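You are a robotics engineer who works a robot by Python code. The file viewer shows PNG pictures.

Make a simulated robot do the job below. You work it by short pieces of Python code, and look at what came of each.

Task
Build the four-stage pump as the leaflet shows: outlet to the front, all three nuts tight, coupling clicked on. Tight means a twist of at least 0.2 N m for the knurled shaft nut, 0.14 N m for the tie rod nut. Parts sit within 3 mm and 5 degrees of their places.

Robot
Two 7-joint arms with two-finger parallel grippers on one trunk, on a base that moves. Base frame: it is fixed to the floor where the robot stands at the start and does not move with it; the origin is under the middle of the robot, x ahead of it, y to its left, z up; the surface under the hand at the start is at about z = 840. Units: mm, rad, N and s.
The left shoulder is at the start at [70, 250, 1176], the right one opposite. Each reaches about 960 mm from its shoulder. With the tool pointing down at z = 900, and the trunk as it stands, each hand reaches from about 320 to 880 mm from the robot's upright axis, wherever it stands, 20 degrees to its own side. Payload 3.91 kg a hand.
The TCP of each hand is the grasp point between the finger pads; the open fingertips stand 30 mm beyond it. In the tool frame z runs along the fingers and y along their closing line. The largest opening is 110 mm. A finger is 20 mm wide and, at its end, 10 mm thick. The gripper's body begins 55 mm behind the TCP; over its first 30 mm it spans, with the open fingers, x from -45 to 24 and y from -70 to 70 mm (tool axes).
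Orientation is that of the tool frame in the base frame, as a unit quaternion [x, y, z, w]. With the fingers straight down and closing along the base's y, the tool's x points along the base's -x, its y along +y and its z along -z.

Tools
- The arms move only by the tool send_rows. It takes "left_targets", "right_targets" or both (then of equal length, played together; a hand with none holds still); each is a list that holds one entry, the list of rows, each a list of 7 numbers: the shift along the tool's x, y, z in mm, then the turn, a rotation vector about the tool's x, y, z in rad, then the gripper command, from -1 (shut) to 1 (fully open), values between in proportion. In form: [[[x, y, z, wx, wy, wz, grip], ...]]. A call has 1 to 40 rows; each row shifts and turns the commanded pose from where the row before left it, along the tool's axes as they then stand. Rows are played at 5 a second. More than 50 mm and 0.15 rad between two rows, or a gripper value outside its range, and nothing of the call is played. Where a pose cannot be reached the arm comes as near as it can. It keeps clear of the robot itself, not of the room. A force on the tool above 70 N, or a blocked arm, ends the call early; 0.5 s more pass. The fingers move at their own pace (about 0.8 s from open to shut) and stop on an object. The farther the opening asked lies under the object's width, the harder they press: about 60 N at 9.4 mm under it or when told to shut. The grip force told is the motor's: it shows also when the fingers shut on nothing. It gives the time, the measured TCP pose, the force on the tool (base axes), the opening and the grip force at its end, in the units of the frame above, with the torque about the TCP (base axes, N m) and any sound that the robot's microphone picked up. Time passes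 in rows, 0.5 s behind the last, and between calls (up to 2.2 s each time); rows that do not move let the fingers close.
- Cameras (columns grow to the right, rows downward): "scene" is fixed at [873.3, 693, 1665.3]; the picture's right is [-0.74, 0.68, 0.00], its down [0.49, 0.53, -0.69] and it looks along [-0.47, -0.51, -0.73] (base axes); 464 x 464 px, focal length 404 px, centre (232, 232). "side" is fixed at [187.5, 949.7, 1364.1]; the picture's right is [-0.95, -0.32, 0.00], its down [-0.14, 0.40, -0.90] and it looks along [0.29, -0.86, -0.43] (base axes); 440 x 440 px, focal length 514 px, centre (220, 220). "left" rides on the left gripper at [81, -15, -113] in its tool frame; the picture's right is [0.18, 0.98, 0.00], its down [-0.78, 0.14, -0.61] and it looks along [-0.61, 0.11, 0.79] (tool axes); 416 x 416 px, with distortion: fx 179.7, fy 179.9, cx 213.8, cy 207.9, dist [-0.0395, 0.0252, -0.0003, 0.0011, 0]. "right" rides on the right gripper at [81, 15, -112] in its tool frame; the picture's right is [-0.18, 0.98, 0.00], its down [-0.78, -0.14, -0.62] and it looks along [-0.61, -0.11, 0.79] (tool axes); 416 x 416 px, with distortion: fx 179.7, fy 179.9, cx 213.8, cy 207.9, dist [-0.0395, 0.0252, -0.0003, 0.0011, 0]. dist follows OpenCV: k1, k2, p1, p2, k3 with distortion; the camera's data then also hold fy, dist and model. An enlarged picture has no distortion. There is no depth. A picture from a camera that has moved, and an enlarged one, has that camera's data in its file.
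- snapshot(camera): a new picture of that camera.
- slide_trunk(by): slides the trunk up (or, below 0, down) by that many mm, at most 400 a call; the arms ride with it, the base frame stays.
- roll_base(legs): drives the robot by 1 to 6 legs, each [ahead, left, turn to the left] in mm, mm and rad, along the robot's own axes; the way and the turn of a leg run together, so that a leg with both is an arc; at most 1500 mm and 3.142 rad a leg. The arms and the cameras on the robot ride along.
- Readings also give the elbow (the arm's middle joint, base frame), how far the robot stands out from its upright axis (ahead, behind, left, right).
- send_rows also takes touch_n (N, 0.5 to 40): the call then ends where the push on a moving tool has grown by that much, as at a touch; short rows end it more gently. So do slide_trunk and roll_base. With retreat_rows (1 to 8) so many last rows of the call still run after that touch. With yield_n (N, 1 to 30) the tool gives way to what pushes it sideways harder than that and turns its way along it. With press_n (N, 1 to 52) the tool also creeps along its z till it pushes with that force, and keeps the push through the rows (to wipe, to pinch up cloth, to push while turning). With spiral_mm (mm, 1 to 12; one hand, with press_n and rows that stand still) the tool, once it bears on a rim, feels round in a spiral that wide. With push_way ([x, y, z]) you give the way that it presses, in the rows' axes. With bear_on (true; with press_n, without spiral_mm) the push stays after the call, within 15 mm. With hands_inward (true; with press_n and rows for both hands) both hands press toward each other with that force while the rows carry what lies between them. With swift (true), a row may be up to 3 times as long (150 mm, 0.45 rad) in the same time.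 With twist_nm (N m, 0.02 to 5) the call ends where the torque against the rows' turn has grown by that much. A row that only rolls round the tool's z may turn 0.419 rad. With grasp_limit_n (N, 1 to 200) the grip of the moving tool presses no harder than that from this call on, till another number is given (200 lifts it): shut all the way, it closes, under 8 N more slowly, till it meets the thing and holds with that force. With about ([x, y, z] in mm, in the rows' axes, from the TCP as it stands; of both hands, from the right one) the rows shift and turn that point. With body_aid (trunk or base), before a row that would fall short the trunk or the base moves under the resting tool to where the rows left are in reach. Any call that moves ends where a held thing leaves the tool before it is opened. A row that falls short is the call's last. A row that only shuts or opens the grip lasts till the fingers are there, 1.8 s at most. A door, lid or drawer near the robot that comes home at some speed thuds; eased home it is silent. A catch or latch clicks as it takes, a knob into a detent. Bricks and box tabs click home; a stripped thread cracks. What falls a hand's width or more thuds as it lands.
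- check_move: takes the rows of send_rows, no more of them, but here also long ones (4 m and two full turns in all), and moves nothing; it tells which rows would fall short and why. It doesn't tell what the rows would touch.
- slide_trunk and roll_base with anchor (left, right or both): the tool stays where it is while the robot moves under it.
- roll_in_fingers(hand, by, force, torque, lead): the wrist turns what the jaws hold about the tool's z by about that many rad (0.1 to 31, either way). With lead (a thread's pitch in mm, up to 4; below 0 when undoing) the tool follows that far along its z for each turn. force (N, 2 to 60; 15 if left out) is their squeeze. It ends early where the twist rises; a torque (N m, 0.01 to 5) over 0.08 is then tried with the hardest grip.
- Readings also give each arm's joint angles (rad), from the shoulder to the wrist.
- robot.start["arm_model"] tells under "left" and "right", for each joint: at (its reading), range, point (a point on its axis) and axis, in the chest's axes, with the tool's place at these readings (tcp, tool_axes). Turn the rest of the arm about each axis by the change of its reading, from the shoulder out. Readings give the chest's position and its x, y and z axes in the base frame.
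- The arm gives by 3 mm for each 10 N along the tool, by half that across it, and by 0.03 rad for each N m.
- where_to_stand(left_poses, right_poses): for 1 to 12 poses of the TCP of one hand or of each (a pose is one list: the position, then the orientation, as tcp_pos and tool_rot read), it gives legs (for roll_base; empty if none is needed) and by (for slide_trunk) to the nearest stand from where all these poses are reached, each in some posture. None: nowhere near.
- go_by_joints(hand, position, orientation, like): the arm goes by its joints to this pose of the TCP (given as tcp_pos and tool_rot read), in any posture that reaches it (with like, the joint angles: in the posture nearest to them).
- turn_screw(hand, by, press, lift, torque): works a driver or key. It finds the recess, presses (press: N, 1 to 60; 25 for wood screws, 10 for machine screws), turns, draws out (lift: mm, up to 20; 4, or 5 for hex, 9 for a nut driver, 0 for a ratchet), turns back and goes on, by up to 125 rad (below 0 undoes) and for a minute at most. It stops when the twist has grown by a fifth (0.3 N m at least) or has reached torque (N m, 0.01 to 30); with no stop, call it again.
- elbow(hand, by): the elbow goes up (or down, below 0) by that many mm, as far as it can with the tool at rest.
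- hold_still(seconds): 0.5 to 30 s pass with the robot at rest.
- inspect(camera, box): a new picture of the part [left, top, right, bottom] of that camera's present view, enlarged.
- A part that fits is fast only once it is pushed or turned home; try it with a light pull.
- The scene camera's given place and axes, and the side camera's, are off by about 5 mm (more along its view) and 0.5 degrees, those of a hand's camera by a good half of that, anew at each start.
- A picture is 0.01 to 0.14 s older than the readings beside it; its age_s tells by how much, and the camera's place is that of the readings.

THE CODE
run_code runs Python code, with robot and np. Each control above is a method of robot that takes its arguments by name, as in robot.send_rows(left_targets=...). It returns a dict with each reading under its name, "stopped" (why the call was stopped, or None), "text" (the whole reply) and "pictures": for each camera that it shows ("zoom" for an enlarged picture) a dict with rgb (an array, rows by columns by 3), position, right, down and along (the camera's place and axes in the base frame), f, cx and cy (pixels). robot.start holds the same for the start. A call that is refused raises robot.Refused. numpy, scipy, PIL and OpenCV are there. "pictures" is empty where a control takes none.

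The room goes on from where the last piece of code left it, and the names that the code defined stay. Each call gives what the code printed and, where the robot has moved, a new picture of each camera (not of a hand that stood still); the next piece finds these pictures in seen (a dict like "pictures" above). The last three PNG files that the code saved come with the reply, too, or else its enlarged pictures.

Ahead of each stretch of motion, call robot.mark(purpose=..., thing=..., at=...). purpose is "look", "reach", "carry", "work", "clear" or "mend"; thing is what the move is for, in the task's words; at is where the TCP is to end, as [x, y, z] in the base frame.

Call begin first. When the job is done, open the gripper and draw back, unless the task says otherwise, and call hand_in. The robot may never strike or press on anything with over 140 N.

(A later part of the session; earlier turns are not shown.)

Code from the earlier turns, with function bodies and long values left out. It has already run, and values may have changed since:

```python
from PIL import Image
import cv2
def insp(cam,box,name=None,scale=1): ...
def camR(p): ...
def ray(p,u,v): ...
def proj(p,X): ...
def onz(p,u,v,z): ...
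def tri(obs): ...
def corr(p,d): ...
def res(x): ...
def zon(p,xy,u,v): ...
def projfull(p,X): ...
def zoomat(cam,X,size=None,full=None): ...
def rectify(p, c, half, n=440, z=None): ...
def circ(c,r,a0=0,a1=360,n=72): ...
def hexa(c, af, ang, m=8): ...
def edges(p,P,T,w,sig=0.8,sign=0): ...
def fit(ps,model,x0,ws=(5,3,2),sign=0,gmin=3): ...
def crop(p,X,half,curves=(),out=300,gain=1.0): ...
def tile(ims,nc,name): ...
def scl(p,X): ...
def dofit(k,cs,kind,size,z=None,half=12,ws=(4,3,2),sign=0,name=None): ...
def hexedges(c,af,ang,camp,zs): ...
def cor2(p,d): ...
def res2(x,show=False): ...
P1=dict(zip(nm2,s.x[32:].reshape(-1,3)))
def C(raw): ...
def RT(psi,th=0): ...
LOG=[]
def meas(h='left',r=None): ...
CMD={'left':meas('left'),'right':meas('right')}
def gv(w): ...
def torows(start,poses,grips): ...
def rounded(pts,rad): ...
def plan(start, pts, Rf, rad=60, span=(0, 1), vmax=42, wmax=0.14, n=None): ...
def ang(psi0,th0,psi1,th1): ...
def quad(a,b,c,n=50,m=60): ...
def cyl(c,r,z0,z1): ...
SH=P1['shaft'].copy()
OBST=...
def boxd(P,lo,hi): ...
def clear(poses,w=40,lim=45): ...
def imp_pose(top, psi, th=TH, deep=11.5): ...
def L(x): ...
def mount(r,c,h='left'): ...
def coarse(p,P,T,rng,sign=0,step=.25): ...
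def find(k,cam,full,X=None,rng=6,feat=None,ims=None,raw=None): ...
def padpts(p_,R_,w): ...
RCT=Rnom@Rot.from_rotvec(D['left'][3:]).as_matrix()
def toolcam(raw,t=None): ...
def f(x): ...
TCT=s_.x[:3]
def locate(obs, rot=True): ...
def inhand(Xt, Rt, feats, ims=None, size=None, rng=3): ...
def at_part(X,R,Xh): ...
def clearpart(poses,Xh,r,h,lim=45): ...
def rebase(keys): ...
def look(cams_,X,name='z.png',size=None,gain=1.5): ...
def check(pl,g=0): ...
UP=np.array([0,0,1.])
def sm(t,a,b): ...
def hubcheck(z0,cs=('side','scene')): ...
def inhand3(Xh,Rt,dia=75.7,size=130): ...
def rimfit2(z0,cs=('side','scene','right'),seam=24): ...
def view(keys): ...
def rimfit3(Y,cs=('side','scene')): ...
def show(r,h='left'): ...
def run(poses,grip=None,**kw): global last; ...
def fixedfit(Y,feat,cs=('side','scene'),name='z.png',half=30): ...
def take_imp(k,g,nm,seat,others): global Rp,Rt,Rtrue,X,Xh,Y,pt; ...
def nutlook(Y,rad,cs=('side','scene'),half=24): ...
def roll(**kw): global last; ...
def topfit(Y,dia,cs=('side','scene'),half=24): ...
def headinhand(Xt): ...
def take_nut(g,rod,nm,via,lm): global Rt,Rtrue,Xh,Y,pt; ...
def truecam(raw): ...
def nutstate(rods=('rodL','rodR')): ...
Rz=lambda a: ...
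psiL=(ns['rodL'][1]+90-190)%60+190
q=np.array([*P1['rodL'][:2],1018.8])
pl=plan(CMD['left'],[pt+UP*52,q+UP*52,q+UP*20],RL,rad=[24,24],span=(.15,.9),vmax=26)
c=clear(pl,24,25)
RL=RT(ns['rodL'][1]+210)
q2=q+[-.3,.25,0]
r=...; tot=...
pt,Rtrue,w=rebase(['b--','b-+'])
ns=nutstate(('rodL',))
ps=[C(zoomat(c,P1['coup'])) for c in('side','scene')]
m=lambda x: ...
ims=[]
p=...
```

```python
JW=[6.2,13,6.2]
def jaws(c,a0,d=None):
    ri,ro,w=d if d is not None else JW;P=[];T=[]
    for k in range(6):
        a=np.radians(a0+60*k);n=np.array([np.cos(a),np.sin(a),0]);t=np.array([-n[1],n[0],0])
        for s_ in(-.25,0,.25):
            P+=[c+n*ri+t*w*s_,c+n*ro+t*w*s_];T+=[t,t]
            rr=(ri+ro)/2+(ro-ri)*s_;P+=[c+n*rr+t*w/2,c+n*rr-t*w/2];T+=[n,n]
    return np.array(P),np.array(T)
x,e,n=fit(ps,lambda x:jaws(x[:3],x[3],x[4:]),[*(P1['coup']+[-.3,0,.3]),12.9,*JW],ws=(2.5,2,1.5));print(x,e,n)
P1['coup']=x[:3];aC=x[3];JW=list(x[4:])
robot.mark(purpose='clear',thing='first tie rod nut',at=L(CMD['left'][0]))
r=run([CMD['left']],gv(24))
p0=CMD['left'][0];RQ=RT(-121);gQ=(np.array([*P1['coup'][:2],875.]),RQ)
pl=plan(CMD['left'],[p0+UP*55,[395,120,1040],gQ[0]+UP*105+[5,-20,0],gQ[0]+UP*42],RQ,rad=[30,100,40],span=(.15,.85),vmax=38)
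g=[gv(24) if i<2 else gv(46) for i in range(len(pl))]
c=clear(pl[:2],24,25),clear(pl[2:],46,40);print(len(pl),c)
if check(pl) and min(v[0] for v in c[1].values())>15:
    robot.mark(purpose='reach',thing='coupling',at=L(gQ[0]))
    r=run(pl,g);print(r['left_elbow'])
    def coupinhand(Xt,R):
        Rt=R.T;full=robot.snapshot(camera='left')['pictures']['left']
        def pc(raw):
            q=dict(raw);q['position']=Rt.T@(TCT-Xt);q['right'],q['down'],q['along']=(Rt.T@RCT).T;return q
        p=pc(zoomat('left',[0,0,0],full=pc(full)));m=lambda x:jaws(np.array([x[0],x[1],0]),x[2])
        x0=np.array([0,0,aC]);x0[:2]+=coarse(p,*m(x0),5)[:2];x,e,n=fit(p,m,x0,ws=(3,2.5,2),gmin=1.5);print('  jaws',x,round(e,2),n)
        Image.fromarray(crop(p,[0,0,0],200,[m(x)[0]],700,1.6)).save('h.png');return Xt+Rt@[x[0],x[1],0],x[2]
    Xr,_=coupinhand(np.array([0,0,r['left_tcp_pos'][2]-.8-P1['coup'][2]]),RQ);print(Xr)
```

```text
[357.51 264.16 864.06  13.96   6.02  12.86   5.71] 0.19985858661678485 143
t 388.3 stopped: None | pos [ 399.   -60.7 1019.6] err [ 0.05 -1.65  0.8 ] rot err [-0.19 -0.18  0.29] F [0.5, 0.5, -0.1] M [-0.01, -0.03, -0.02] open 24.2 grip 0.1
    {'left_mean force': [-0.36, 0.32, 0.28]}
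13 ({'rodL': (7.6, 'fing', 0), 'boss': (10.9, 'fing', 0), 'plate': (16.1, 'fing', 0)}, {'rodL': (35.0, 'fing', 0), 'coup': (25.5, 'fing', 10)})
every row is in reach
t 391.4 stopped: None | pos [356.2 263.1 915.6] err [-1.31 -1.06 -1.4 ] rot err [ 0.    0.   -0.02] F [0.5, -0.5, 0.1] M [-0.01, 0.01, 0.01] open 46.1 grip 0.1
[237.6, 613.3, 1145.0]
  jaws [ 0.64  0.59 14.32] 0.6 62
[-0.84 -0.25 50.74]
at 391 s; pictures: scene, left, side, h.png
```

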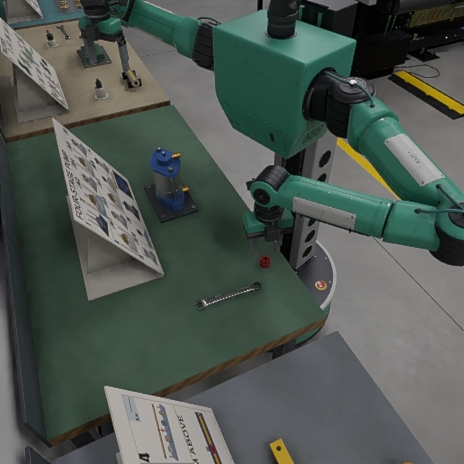

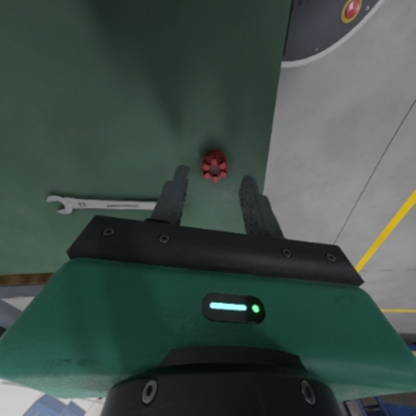

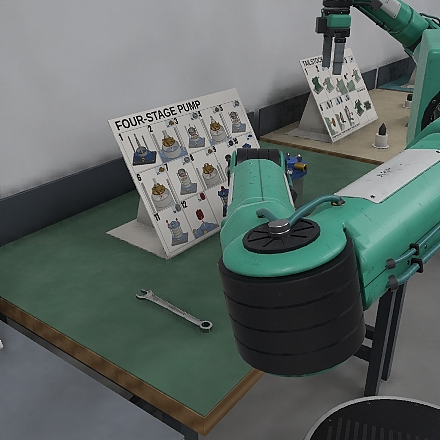

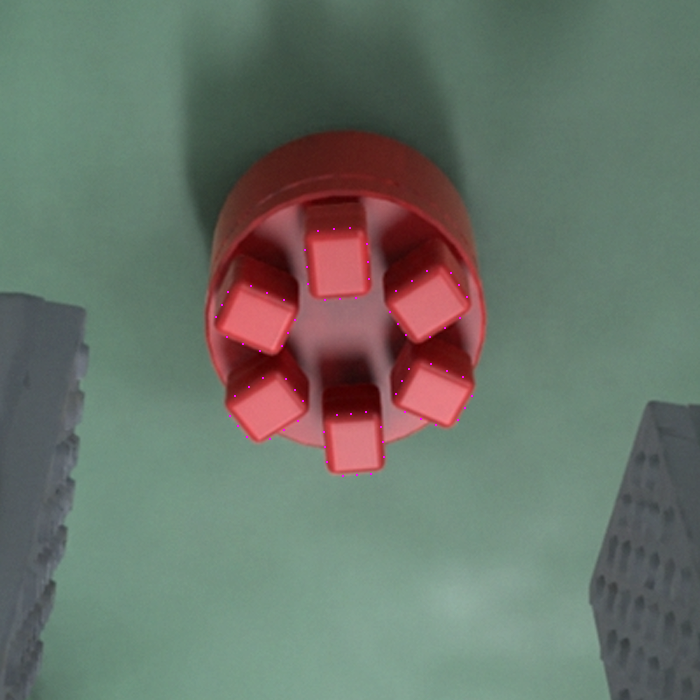

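```python
CMD['left']=(P1['coup']-RQ@Xr,RQ)
r=run(plan(CMD['left'],[gQ[0]],RQ,vmax=16));r=run([CMD['left']],-1,grasp_limit_n=55)
Xh,aQ=coupinhand(np.array([0,0,11.5]),RQ);print(Xh);OBST.pop('coup')
RS=Rz(11.9-14.1)@RQ;HQ=P1['coup'][2]-840.45
up=at_part([*(SH[:2]-[1.5,.3]),SH[2]+HQ+7],RS,Xh);p0=CMD['left'][0]
pl=plan(CMD['left'],[p0+UP*100+[5,-10,0],[395,100,1065],up[0]+UP*32+[3,10,0],up[0]],RS,rad=[50,100,38],vmax=38)
c1,c2=clear(pl,28,40),clearpart(pl,Xh,14,HQ);print(len(pl),c1,c2)
if 24<r['left_opening']<30 and check(pl,-1):
    robot.mark(purpose='carry',thing='coupling',at=L(up[0]))
    r=run(pl)
    Xh,aQ=coupinhand(Xh,RQ)
    pt,Rtrue,w=rebase(['b+-','b--']);Y=pt+Rtrue@Xh;print('coupling top',Y,SH)
    def coupfix(Y,cs=('side','scene')):
        ps=[C(zoomat(c,Y)) for c in cs];m=lambda x:jaws(np.array([x[0],x[1],Y[2]]),x[2]);p=ps[1]
        x0=np.array([*Y[:2],11.9]);x0[:2]+=coarse(p,*m(x0),3)[:2];x,e,n=fit(p,m,x0,ws=(2.5,2,1.5))
        o=pt+Rtrue@TCT;d=(Y-o)/np.linalg.norm(Y-o);o2,d2=ray(p,*proj(p,[x[0],x[1],Y[2]]))
        t=np.linalg.lstsq(np.c_[d,-d2],o2-o,rcond=None)[0];X=(o+t[0]*d+o2+t[1]*d2)/2;print('top by both',X,'angle',x[2],e,np.linalg.norm(o+t[0]*d-o2-t[1]*d2),Rtrue.T@(X-pt))
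        tile([crop(p,Y-UP*20,scl(p,Y)*32,[jaws(X,x[2])[0]],500,1.7) for p in ps],2,'z.png');return X
    X=coupfix(Y)
```

```text
t 393.4 stopped: None | pos [357.7 262.4 876.5] err [ 0.19 -1.76  1.5 ] rot err [ 0.    0.   -0.02] F [-0.2, 0.5, 0.1] M [-0.03, -0.02, 0.04] open 46.1 grip 0.0
t 394.2 stopped: None | pos [357.  262.2 876.2] err [-0.51 -1.96  1.2 ] rot err [-0.1  -0.06 -0.02] F [-0.5, -0.4, 1.2] M [0.01, 0.06, 0.0] open 26.8 grip 60.3
    {'left_mean force': [-0.09, -0.26, 0.17]}
  jaws [ 1.33  1.55 14.48] 0.49 61
[-2.02 -0.34 11.5 ]
15 {'shaft': (13.3, 'fing', 14), 'boss': (25.4, 'fing', 14), 'outlet': (27.4, 'fing', 14)} {'shaft': (7.0, 14), 'boss': (21.3, 14), 'outlet': (22.8, 14), 'rodL': (41.6, 14), 'rodR': (40.2, 14), 'plate': (39.3, 14)}
every row is in reach
t 397.7 stopped: None | pos [ 380.4 -112.2 1062.9] err [ 0.2  -1.81  2.52] rot err [-0.46 -0.12  0.17] F [0.1, 0.7, 0.0] M [0.01, -0.01, 0.02] open 26.8 grip 60.0
  jaws [-0.03  0.07 14.71] 0.65 60
  b+- left at [ 405.4  -191.85  854.39] d [ 0.09 -0.56] size [11.4  11.75] 0.08 48
  b-- left at [ 316.55 -162.77  854.39] d [ 0.21 -0.57] size [11.36 11.87] 0.01 48
true [ 381.19 -111.46 1061.85] off [ 0.98 -1.07  1.47] rot [-0.25 -0.05  0.19] worst 0.2
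coupling top [ 382.56 -109.93 1050.35] [ 383.09 -108.59 1018.27]
top by both [ 382.67 -109.54 1049.73] angle 12.621473257575486 0.3019015325670132 0.09990360706489111 [-2.46 -0.16 12.11]
at 398 s; pictures: scene, left, side, h.png, a.png, z.png
```

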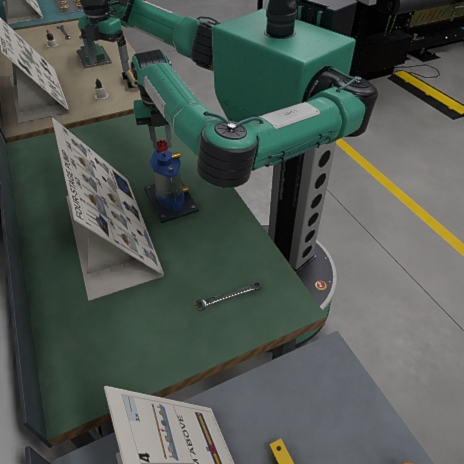

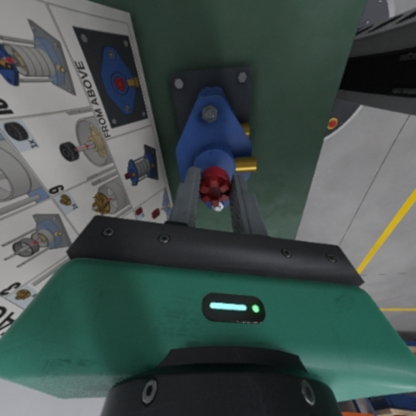

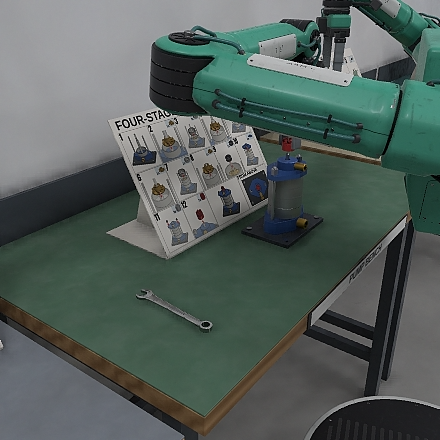

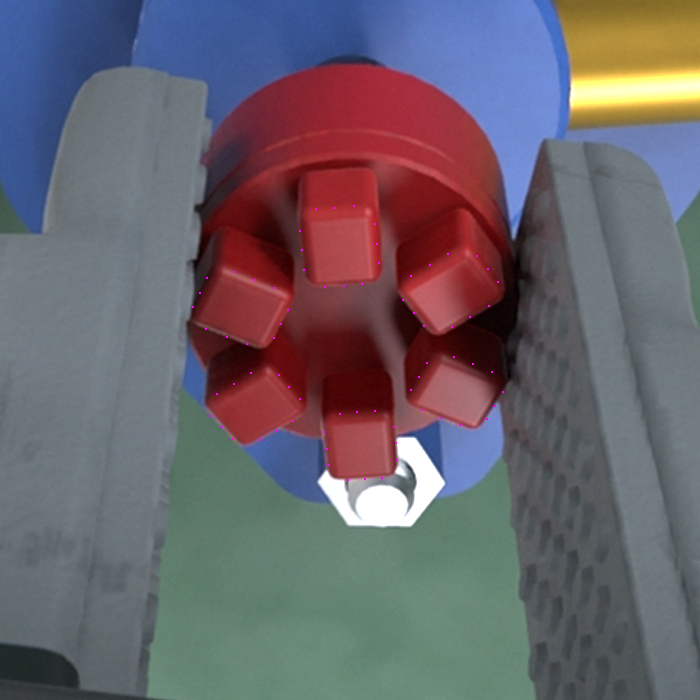

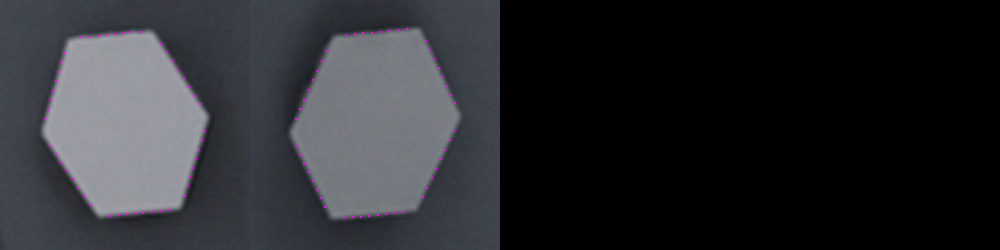

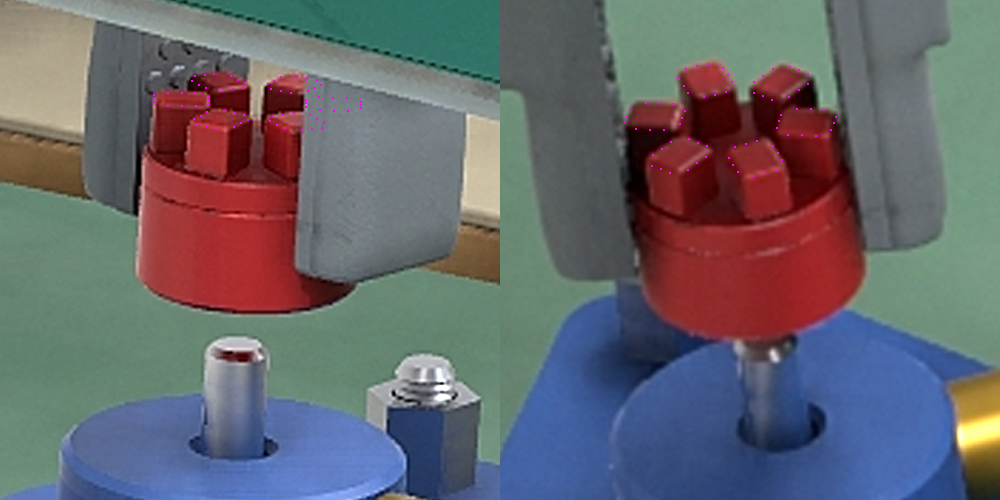

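```python
Xh=Rtrue.T@(X-pt);CMD['left']=(X-RS@Xh,RS);T=SH[:2]+[0,-.1]
robot.mark(purpose='work',thing='coupling',at=L(at_part([*SH[:2],1030],RS,Xh)[0]))
r=run([at_part([*T,z],RS,Xh) for z in np.linspace(1047.5,1027.5,9)],touch_n=6)
print(r['text'].split('chest axes')[1][70:])
pt,Rtrue,w=rebase(['b+-','b--']);Y=pt+Rtrue@Xh;print('coupling top',Y,'bottom',Y[2]-HQ)
X=coupfix(Y)
```

```text
t 399.8 stopped: stopped in row 8 (left hand): the force on the tool changed by as much as was asked; the commanded pose now lies on the row's line, as far along as the tool got | pos [ 382.1 -110.9 1047.3] err [ 0.48 -0.24  7.69] rot err [-0.26 -0.01  0.33] F [-0.4, 1.4, -3.1] M [0.04, 0.04, 0.03] open 26.8 grip 60.0
ped in row 8 (left hand): the force on the tool changed by as much as was asked; the commanded pose now lies on the row's line, as far along as the tool got
  b+- left at [ 404.98 -192.01  854.39] d [-0.33 -0.72] size [11.4  11.68] 0.02 48
  b-- left at [ 316.07 -162.8   854.39] d [-0.27 -0.6 ] size [11.38 11.75] 0.01 48
true [ 381.85 -110.27 1047.12] off [-0.25  0.63 -0.18] rot [ 0.01  0.13 -0.18] worst 0.8
coupling top [ 383.29 -108.35 1035.  ] bottom 1011.3832654549888
top by both [ 383.26 -108.55 1035.29] angle 12.701270200431043 0.21049622906717796 0.0966841122717055 [-2.27 -0.24 11.82]
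at 400 s; pictures: scene, left, side, a.png, z.png
```

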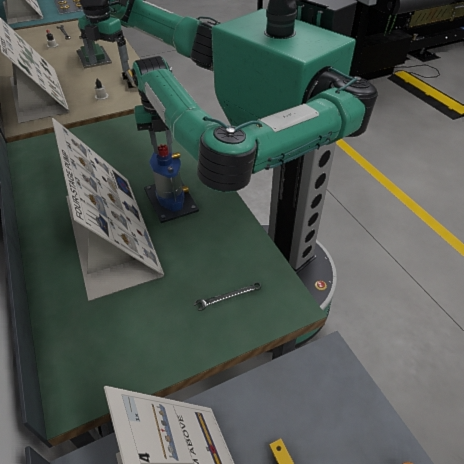

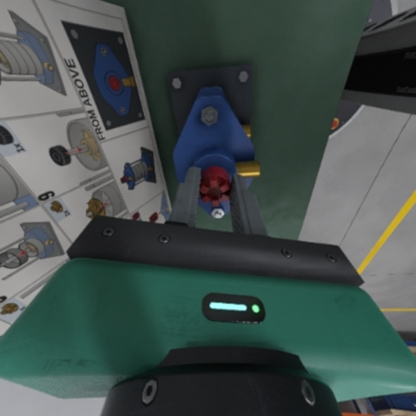

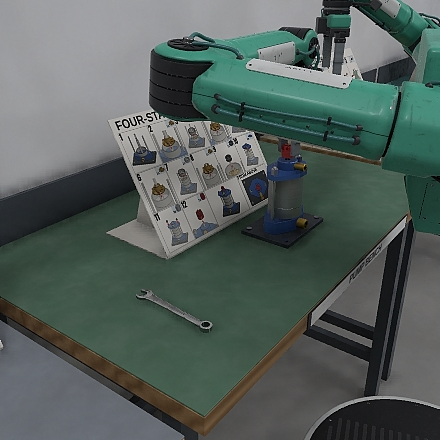

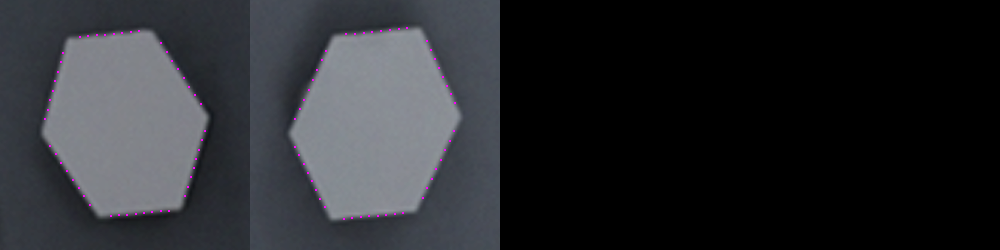

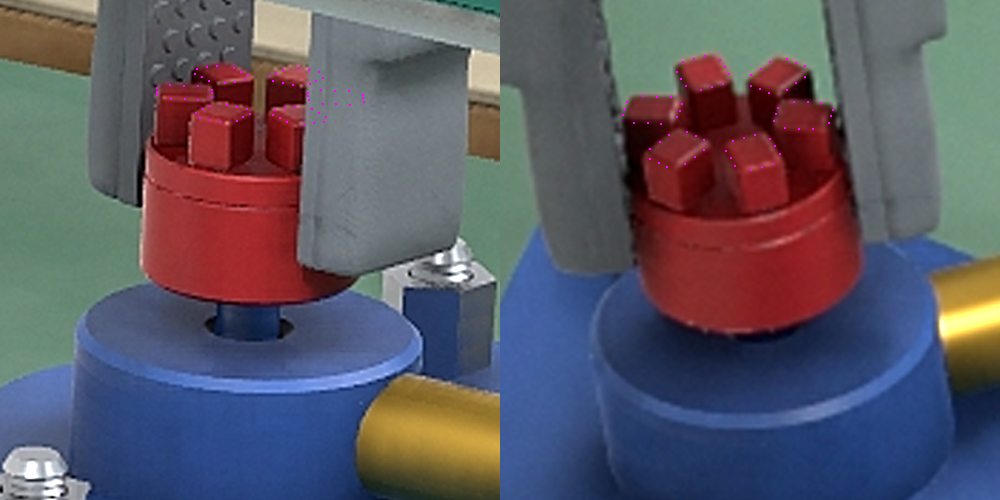

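```python
r=run([CMD['left']]*5,-1,press_n=30)
print(r['text'].split('chest axes')[1][60:])
pt,Rtrue,w=rebase(['b+-','b--']);Xh2,_=coupinhand(Xh,RQ);Y=pt+Rtrue@Xh2
X=coupfix(Y);print('bottom',X[2]-HQ)
```

```text
t 401.0 stopped: None | pos [ 380.9 -111.1 1040.6] err [-1.2 -0.2 -6.7] rot err [-0.3  -0.16  0.  ] F [-1.9, 0.4, 27.0] M [0.11, 0.04, 0.02] open 26.8 grip 60.3
    {'left_mean force': [-2.94, 0.67, 13.94], 'heard': 'snap'}
1.0]]
heard: snap
  b+- left at [ 404.74 -192.78  854.39] d [-0.57 -1.48] size [11.37 11.92] 0.09 48
  b-- left at [ 316.04 -163.86  854.39] d [-0.29 -1.66] size [11.33 11.91] 0.01 48
true [ 381.47 -110.24 1040.42] off [-0.63  0.66 -6.88] rot [-0.24 -0.22 -0.12] worst 0.5
  jaws [ 0.05  0.03 14.47] 0.4 62
top by both [ 383.07 -108.45 1028.43] angle 12.316191095746808 0.3122607775327699 0.16278516835241427 [-2.43 -0.28 11.99]
bottom 1004.811541476676
at 401 s; pictures: scene, left, side, a.png, h.png, z.png
```

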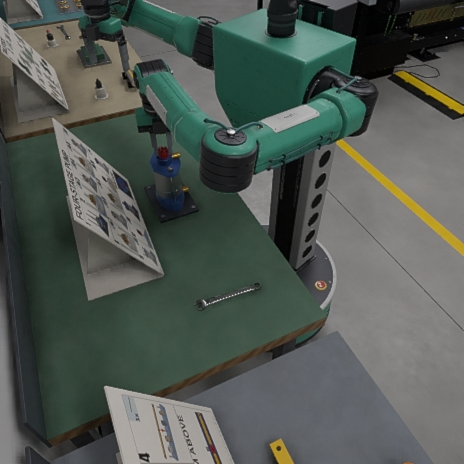

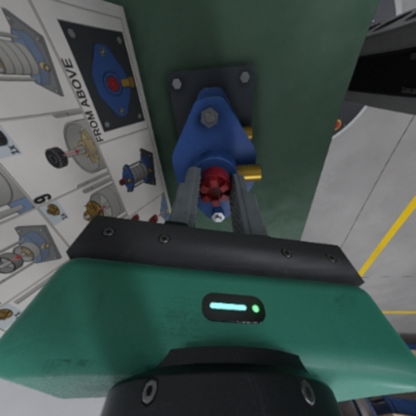

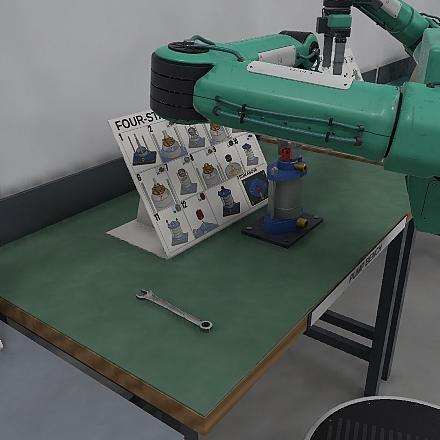

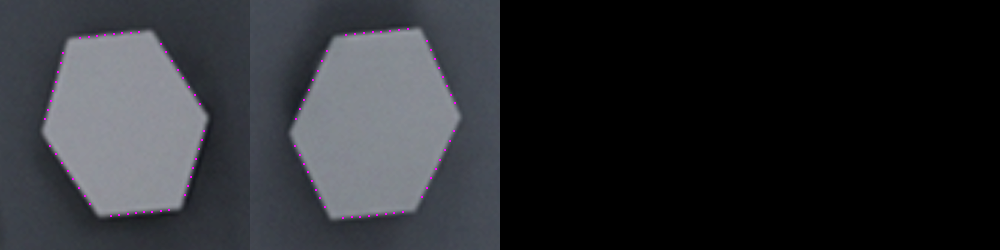

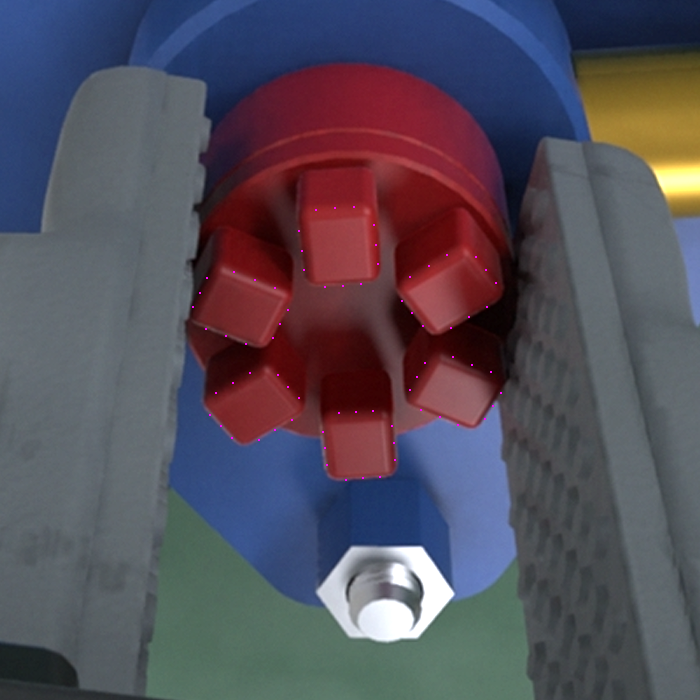

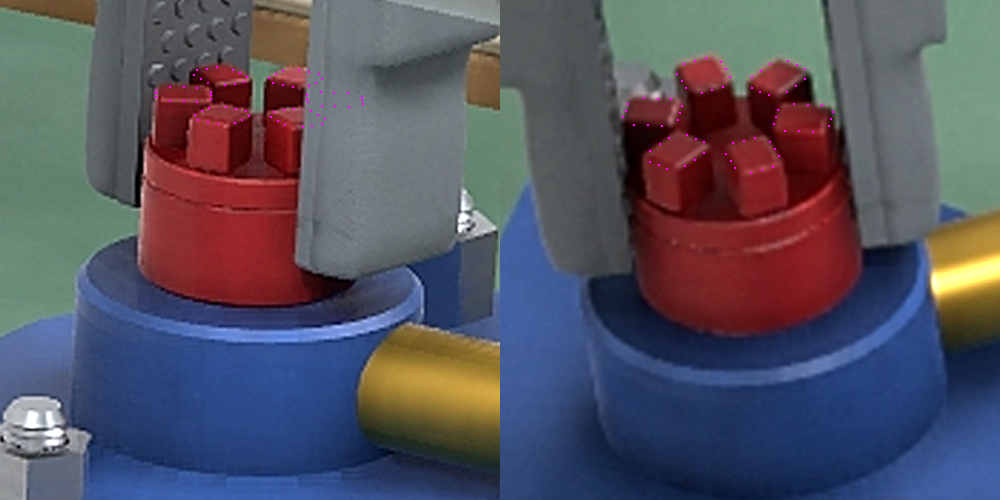

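```python
CMD['left']=(pt,Rtrue);z0=X[2];step=1.5
for i in range(4):
    q=(CMD['left'][0]+UP*step,Rtrue);r=run([q,q,q],-1)
    Fz=(r['left_ft_force'][2]+r.get('left_mean force',r['left_ft_force'])[2])/2
    if Fz<-3 or r['left_tcp_pos'][2]>1043.5: break
    step=float(np.clip((Fz+4.5)*.3,.5,7))
pt,Rtrue,w=rebase(['b+-','b--']);X=coupfix(pt+Rtrue@Xh2);print('rose by',X[2]-z0)
```

```text
t 401.7 stopped: None | pos [ 380.9 -111.1 1040.6] err [-0.57 -0.86 -1.32] rot err [-0.06  0.06  0.12] F [-2.9, 1.8, 24.7] M [0.07, 0.05, 0.04] open 26.8 grip 59.7
    {'left_mean force': [-2.83, 1.84, 23.64]}
t 402.4 stopped: None | pos [ 381.  -111.2 1040.6] err [-0.47 -0.96 -8.32] rot err [0.34 0.28 0.22] F [-2.3, 2.0, 6.4] M [0.07, 0.08, 0.03] open 26.8 grip 59.8
    {'left_mean force': [-2.51, 2.47, 7.45]}
t 403.1 stopped: None | pos [ 381.  -111.2 1040.7] err [ -0.47  -0.96 -11.65] rot err [ 0.13  0.42 -0.03] F [-4.2, -1.3, -0.7] M [0.01, 0.1, 0.0] open 26.8 grip 60.1
    {'left_mean force': [-3.12, 0.78, -1.05]}
t 403.8 stopped: None | pos [ 381.  -111.2 1040.7] err [ -0.47  -0.96 -12.74] rot err [0.13 0.42 0.12] F [-1.2, 0.8, -4.3] M [0.03, 0.11, 0.0] open 26.8 grip 59.7
    {'left_mean force': [-2.1, 1.28, -4.07]}
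  b+- left at [ 405.47 -192.73  854.39] d [ 0.16 -1.44] size [11.37 11.65] 0.01 48
  b-- left at [ 316.75 -163.57  854.39] d [ 0.41 -1.36] size [11.34 11.55] 0.02 48
true [ 382.07 -110.37 1040.49] off [  0.61  -0.13 -12.95] rot [ 0.24  0.38 -0.05] worst 0.8
top by both [ 383.43 -108.51 1028.59] angle 12.82712580991923 0.282104741905678 0.17551085203763278 [-2.36 -0.12 11.89]
rose by 0.16809572998386102
at 404 s; pictures: scene, side, a.png, z.png
```

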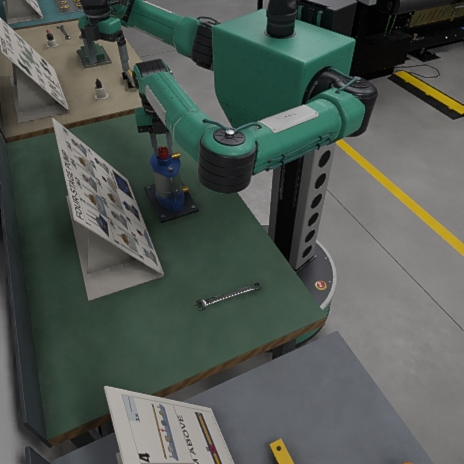

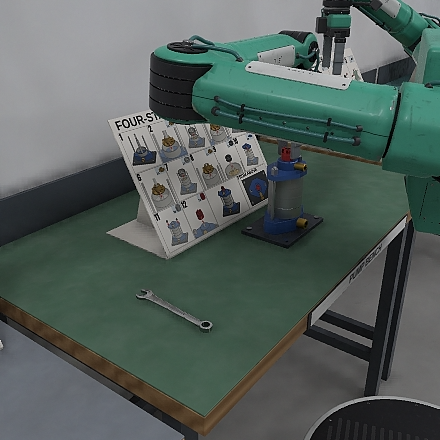

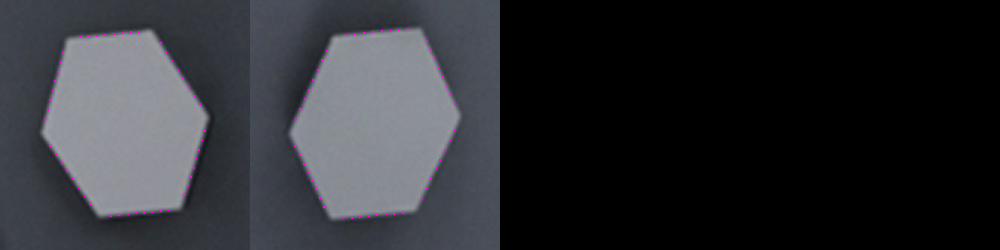

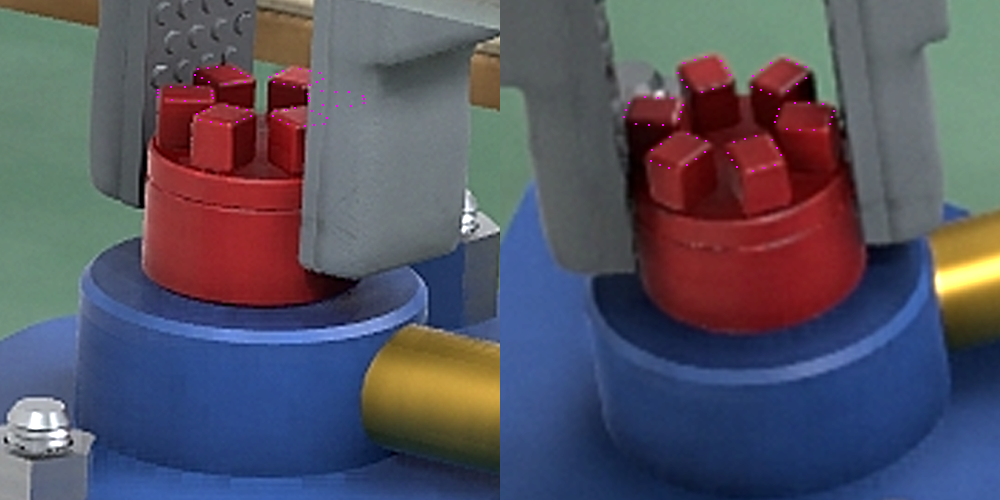

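```python
CMD['left']=(pt+UP*1.2,Rtrue);p0=CMD['left'][0];end=np.array([430,90,1170.])
pl=plan(CMD['left'],[p0+UP*70,end],Rtrue,rad=40,vmax=36)
if check(pl,1):
    robot.mark(purpose='clear',thing='coupling',at=L(end))
    r=run([CMD['left']],gv(48))
    r=run(pl,[gv(48)]*2+[1.0]*(len(pl)-2))
    ps=look(['side','scene','right'],[*SH[:2],950],name='y.png',size=100)
    p=C(zoomat('scene',[*SH[:2],1028]));p2=C(zoomat('side',[*SH[:2],1028]))
    print(fit([p,p2],lambda x:jaws(x[:3],x[3]),[*SH[:2],1028.5,12.5],ws=(2.5,2,1.5)))
    print([(x['t'],x['heard']) for x in LOG if 'heard' in x])
```

```text
every row is in reach
t 405.9 stopped: None | pos [ 381.4 -110.8 1042.6] err [-0.67 -0.43  0.91] rot err [ 0.05 -0.01  0.17] F [-0.1, -0.7, -0.5] M [0.03, 0.01, -0.02] open 47.5 grip 0.0
    {'left_mean force': [-0.36, 0.36, -0.26]}
t 408.4 stopped: None | pos [ 428.3   88.  1170.4] err [-1.7 -2.   0.4] rot err [ 0.05 -0.01  0.02] F [-0.5, 0.2, -0.6] M [-0.03, -0.02, -0.01] open 109.8 grip 0.1
(array([ 383.06, -108.76, 1028.74,   12.43]), np.float64(0.41449883660551384), 99)
[(401.0, 'snap')]
at 408 s; pictures: scene, left, side, y.png
```

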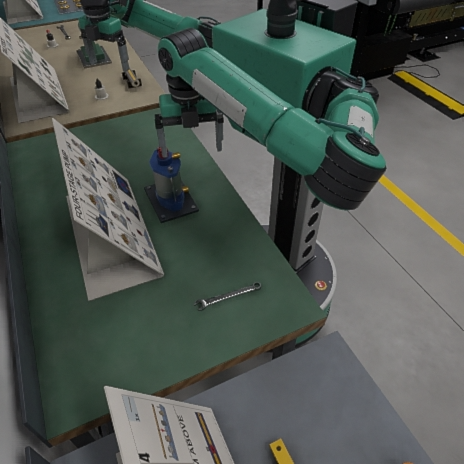

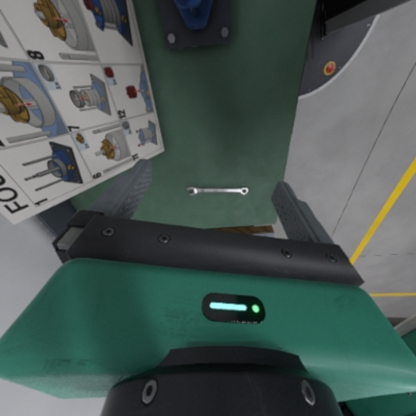

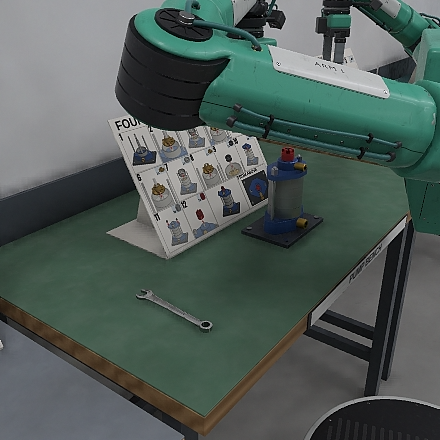

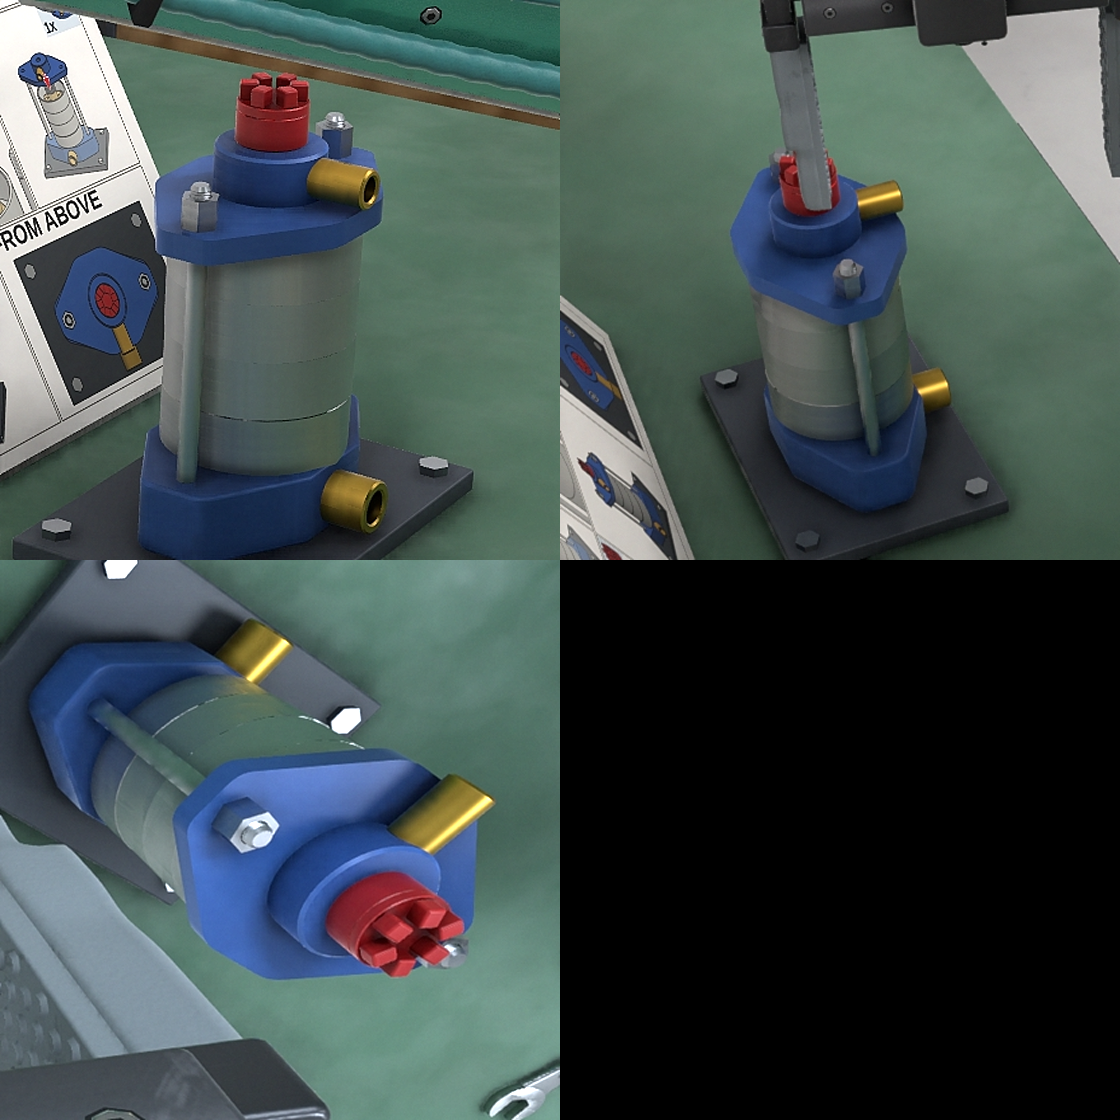

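Request:
hand_in()

```text
Handed in.
```

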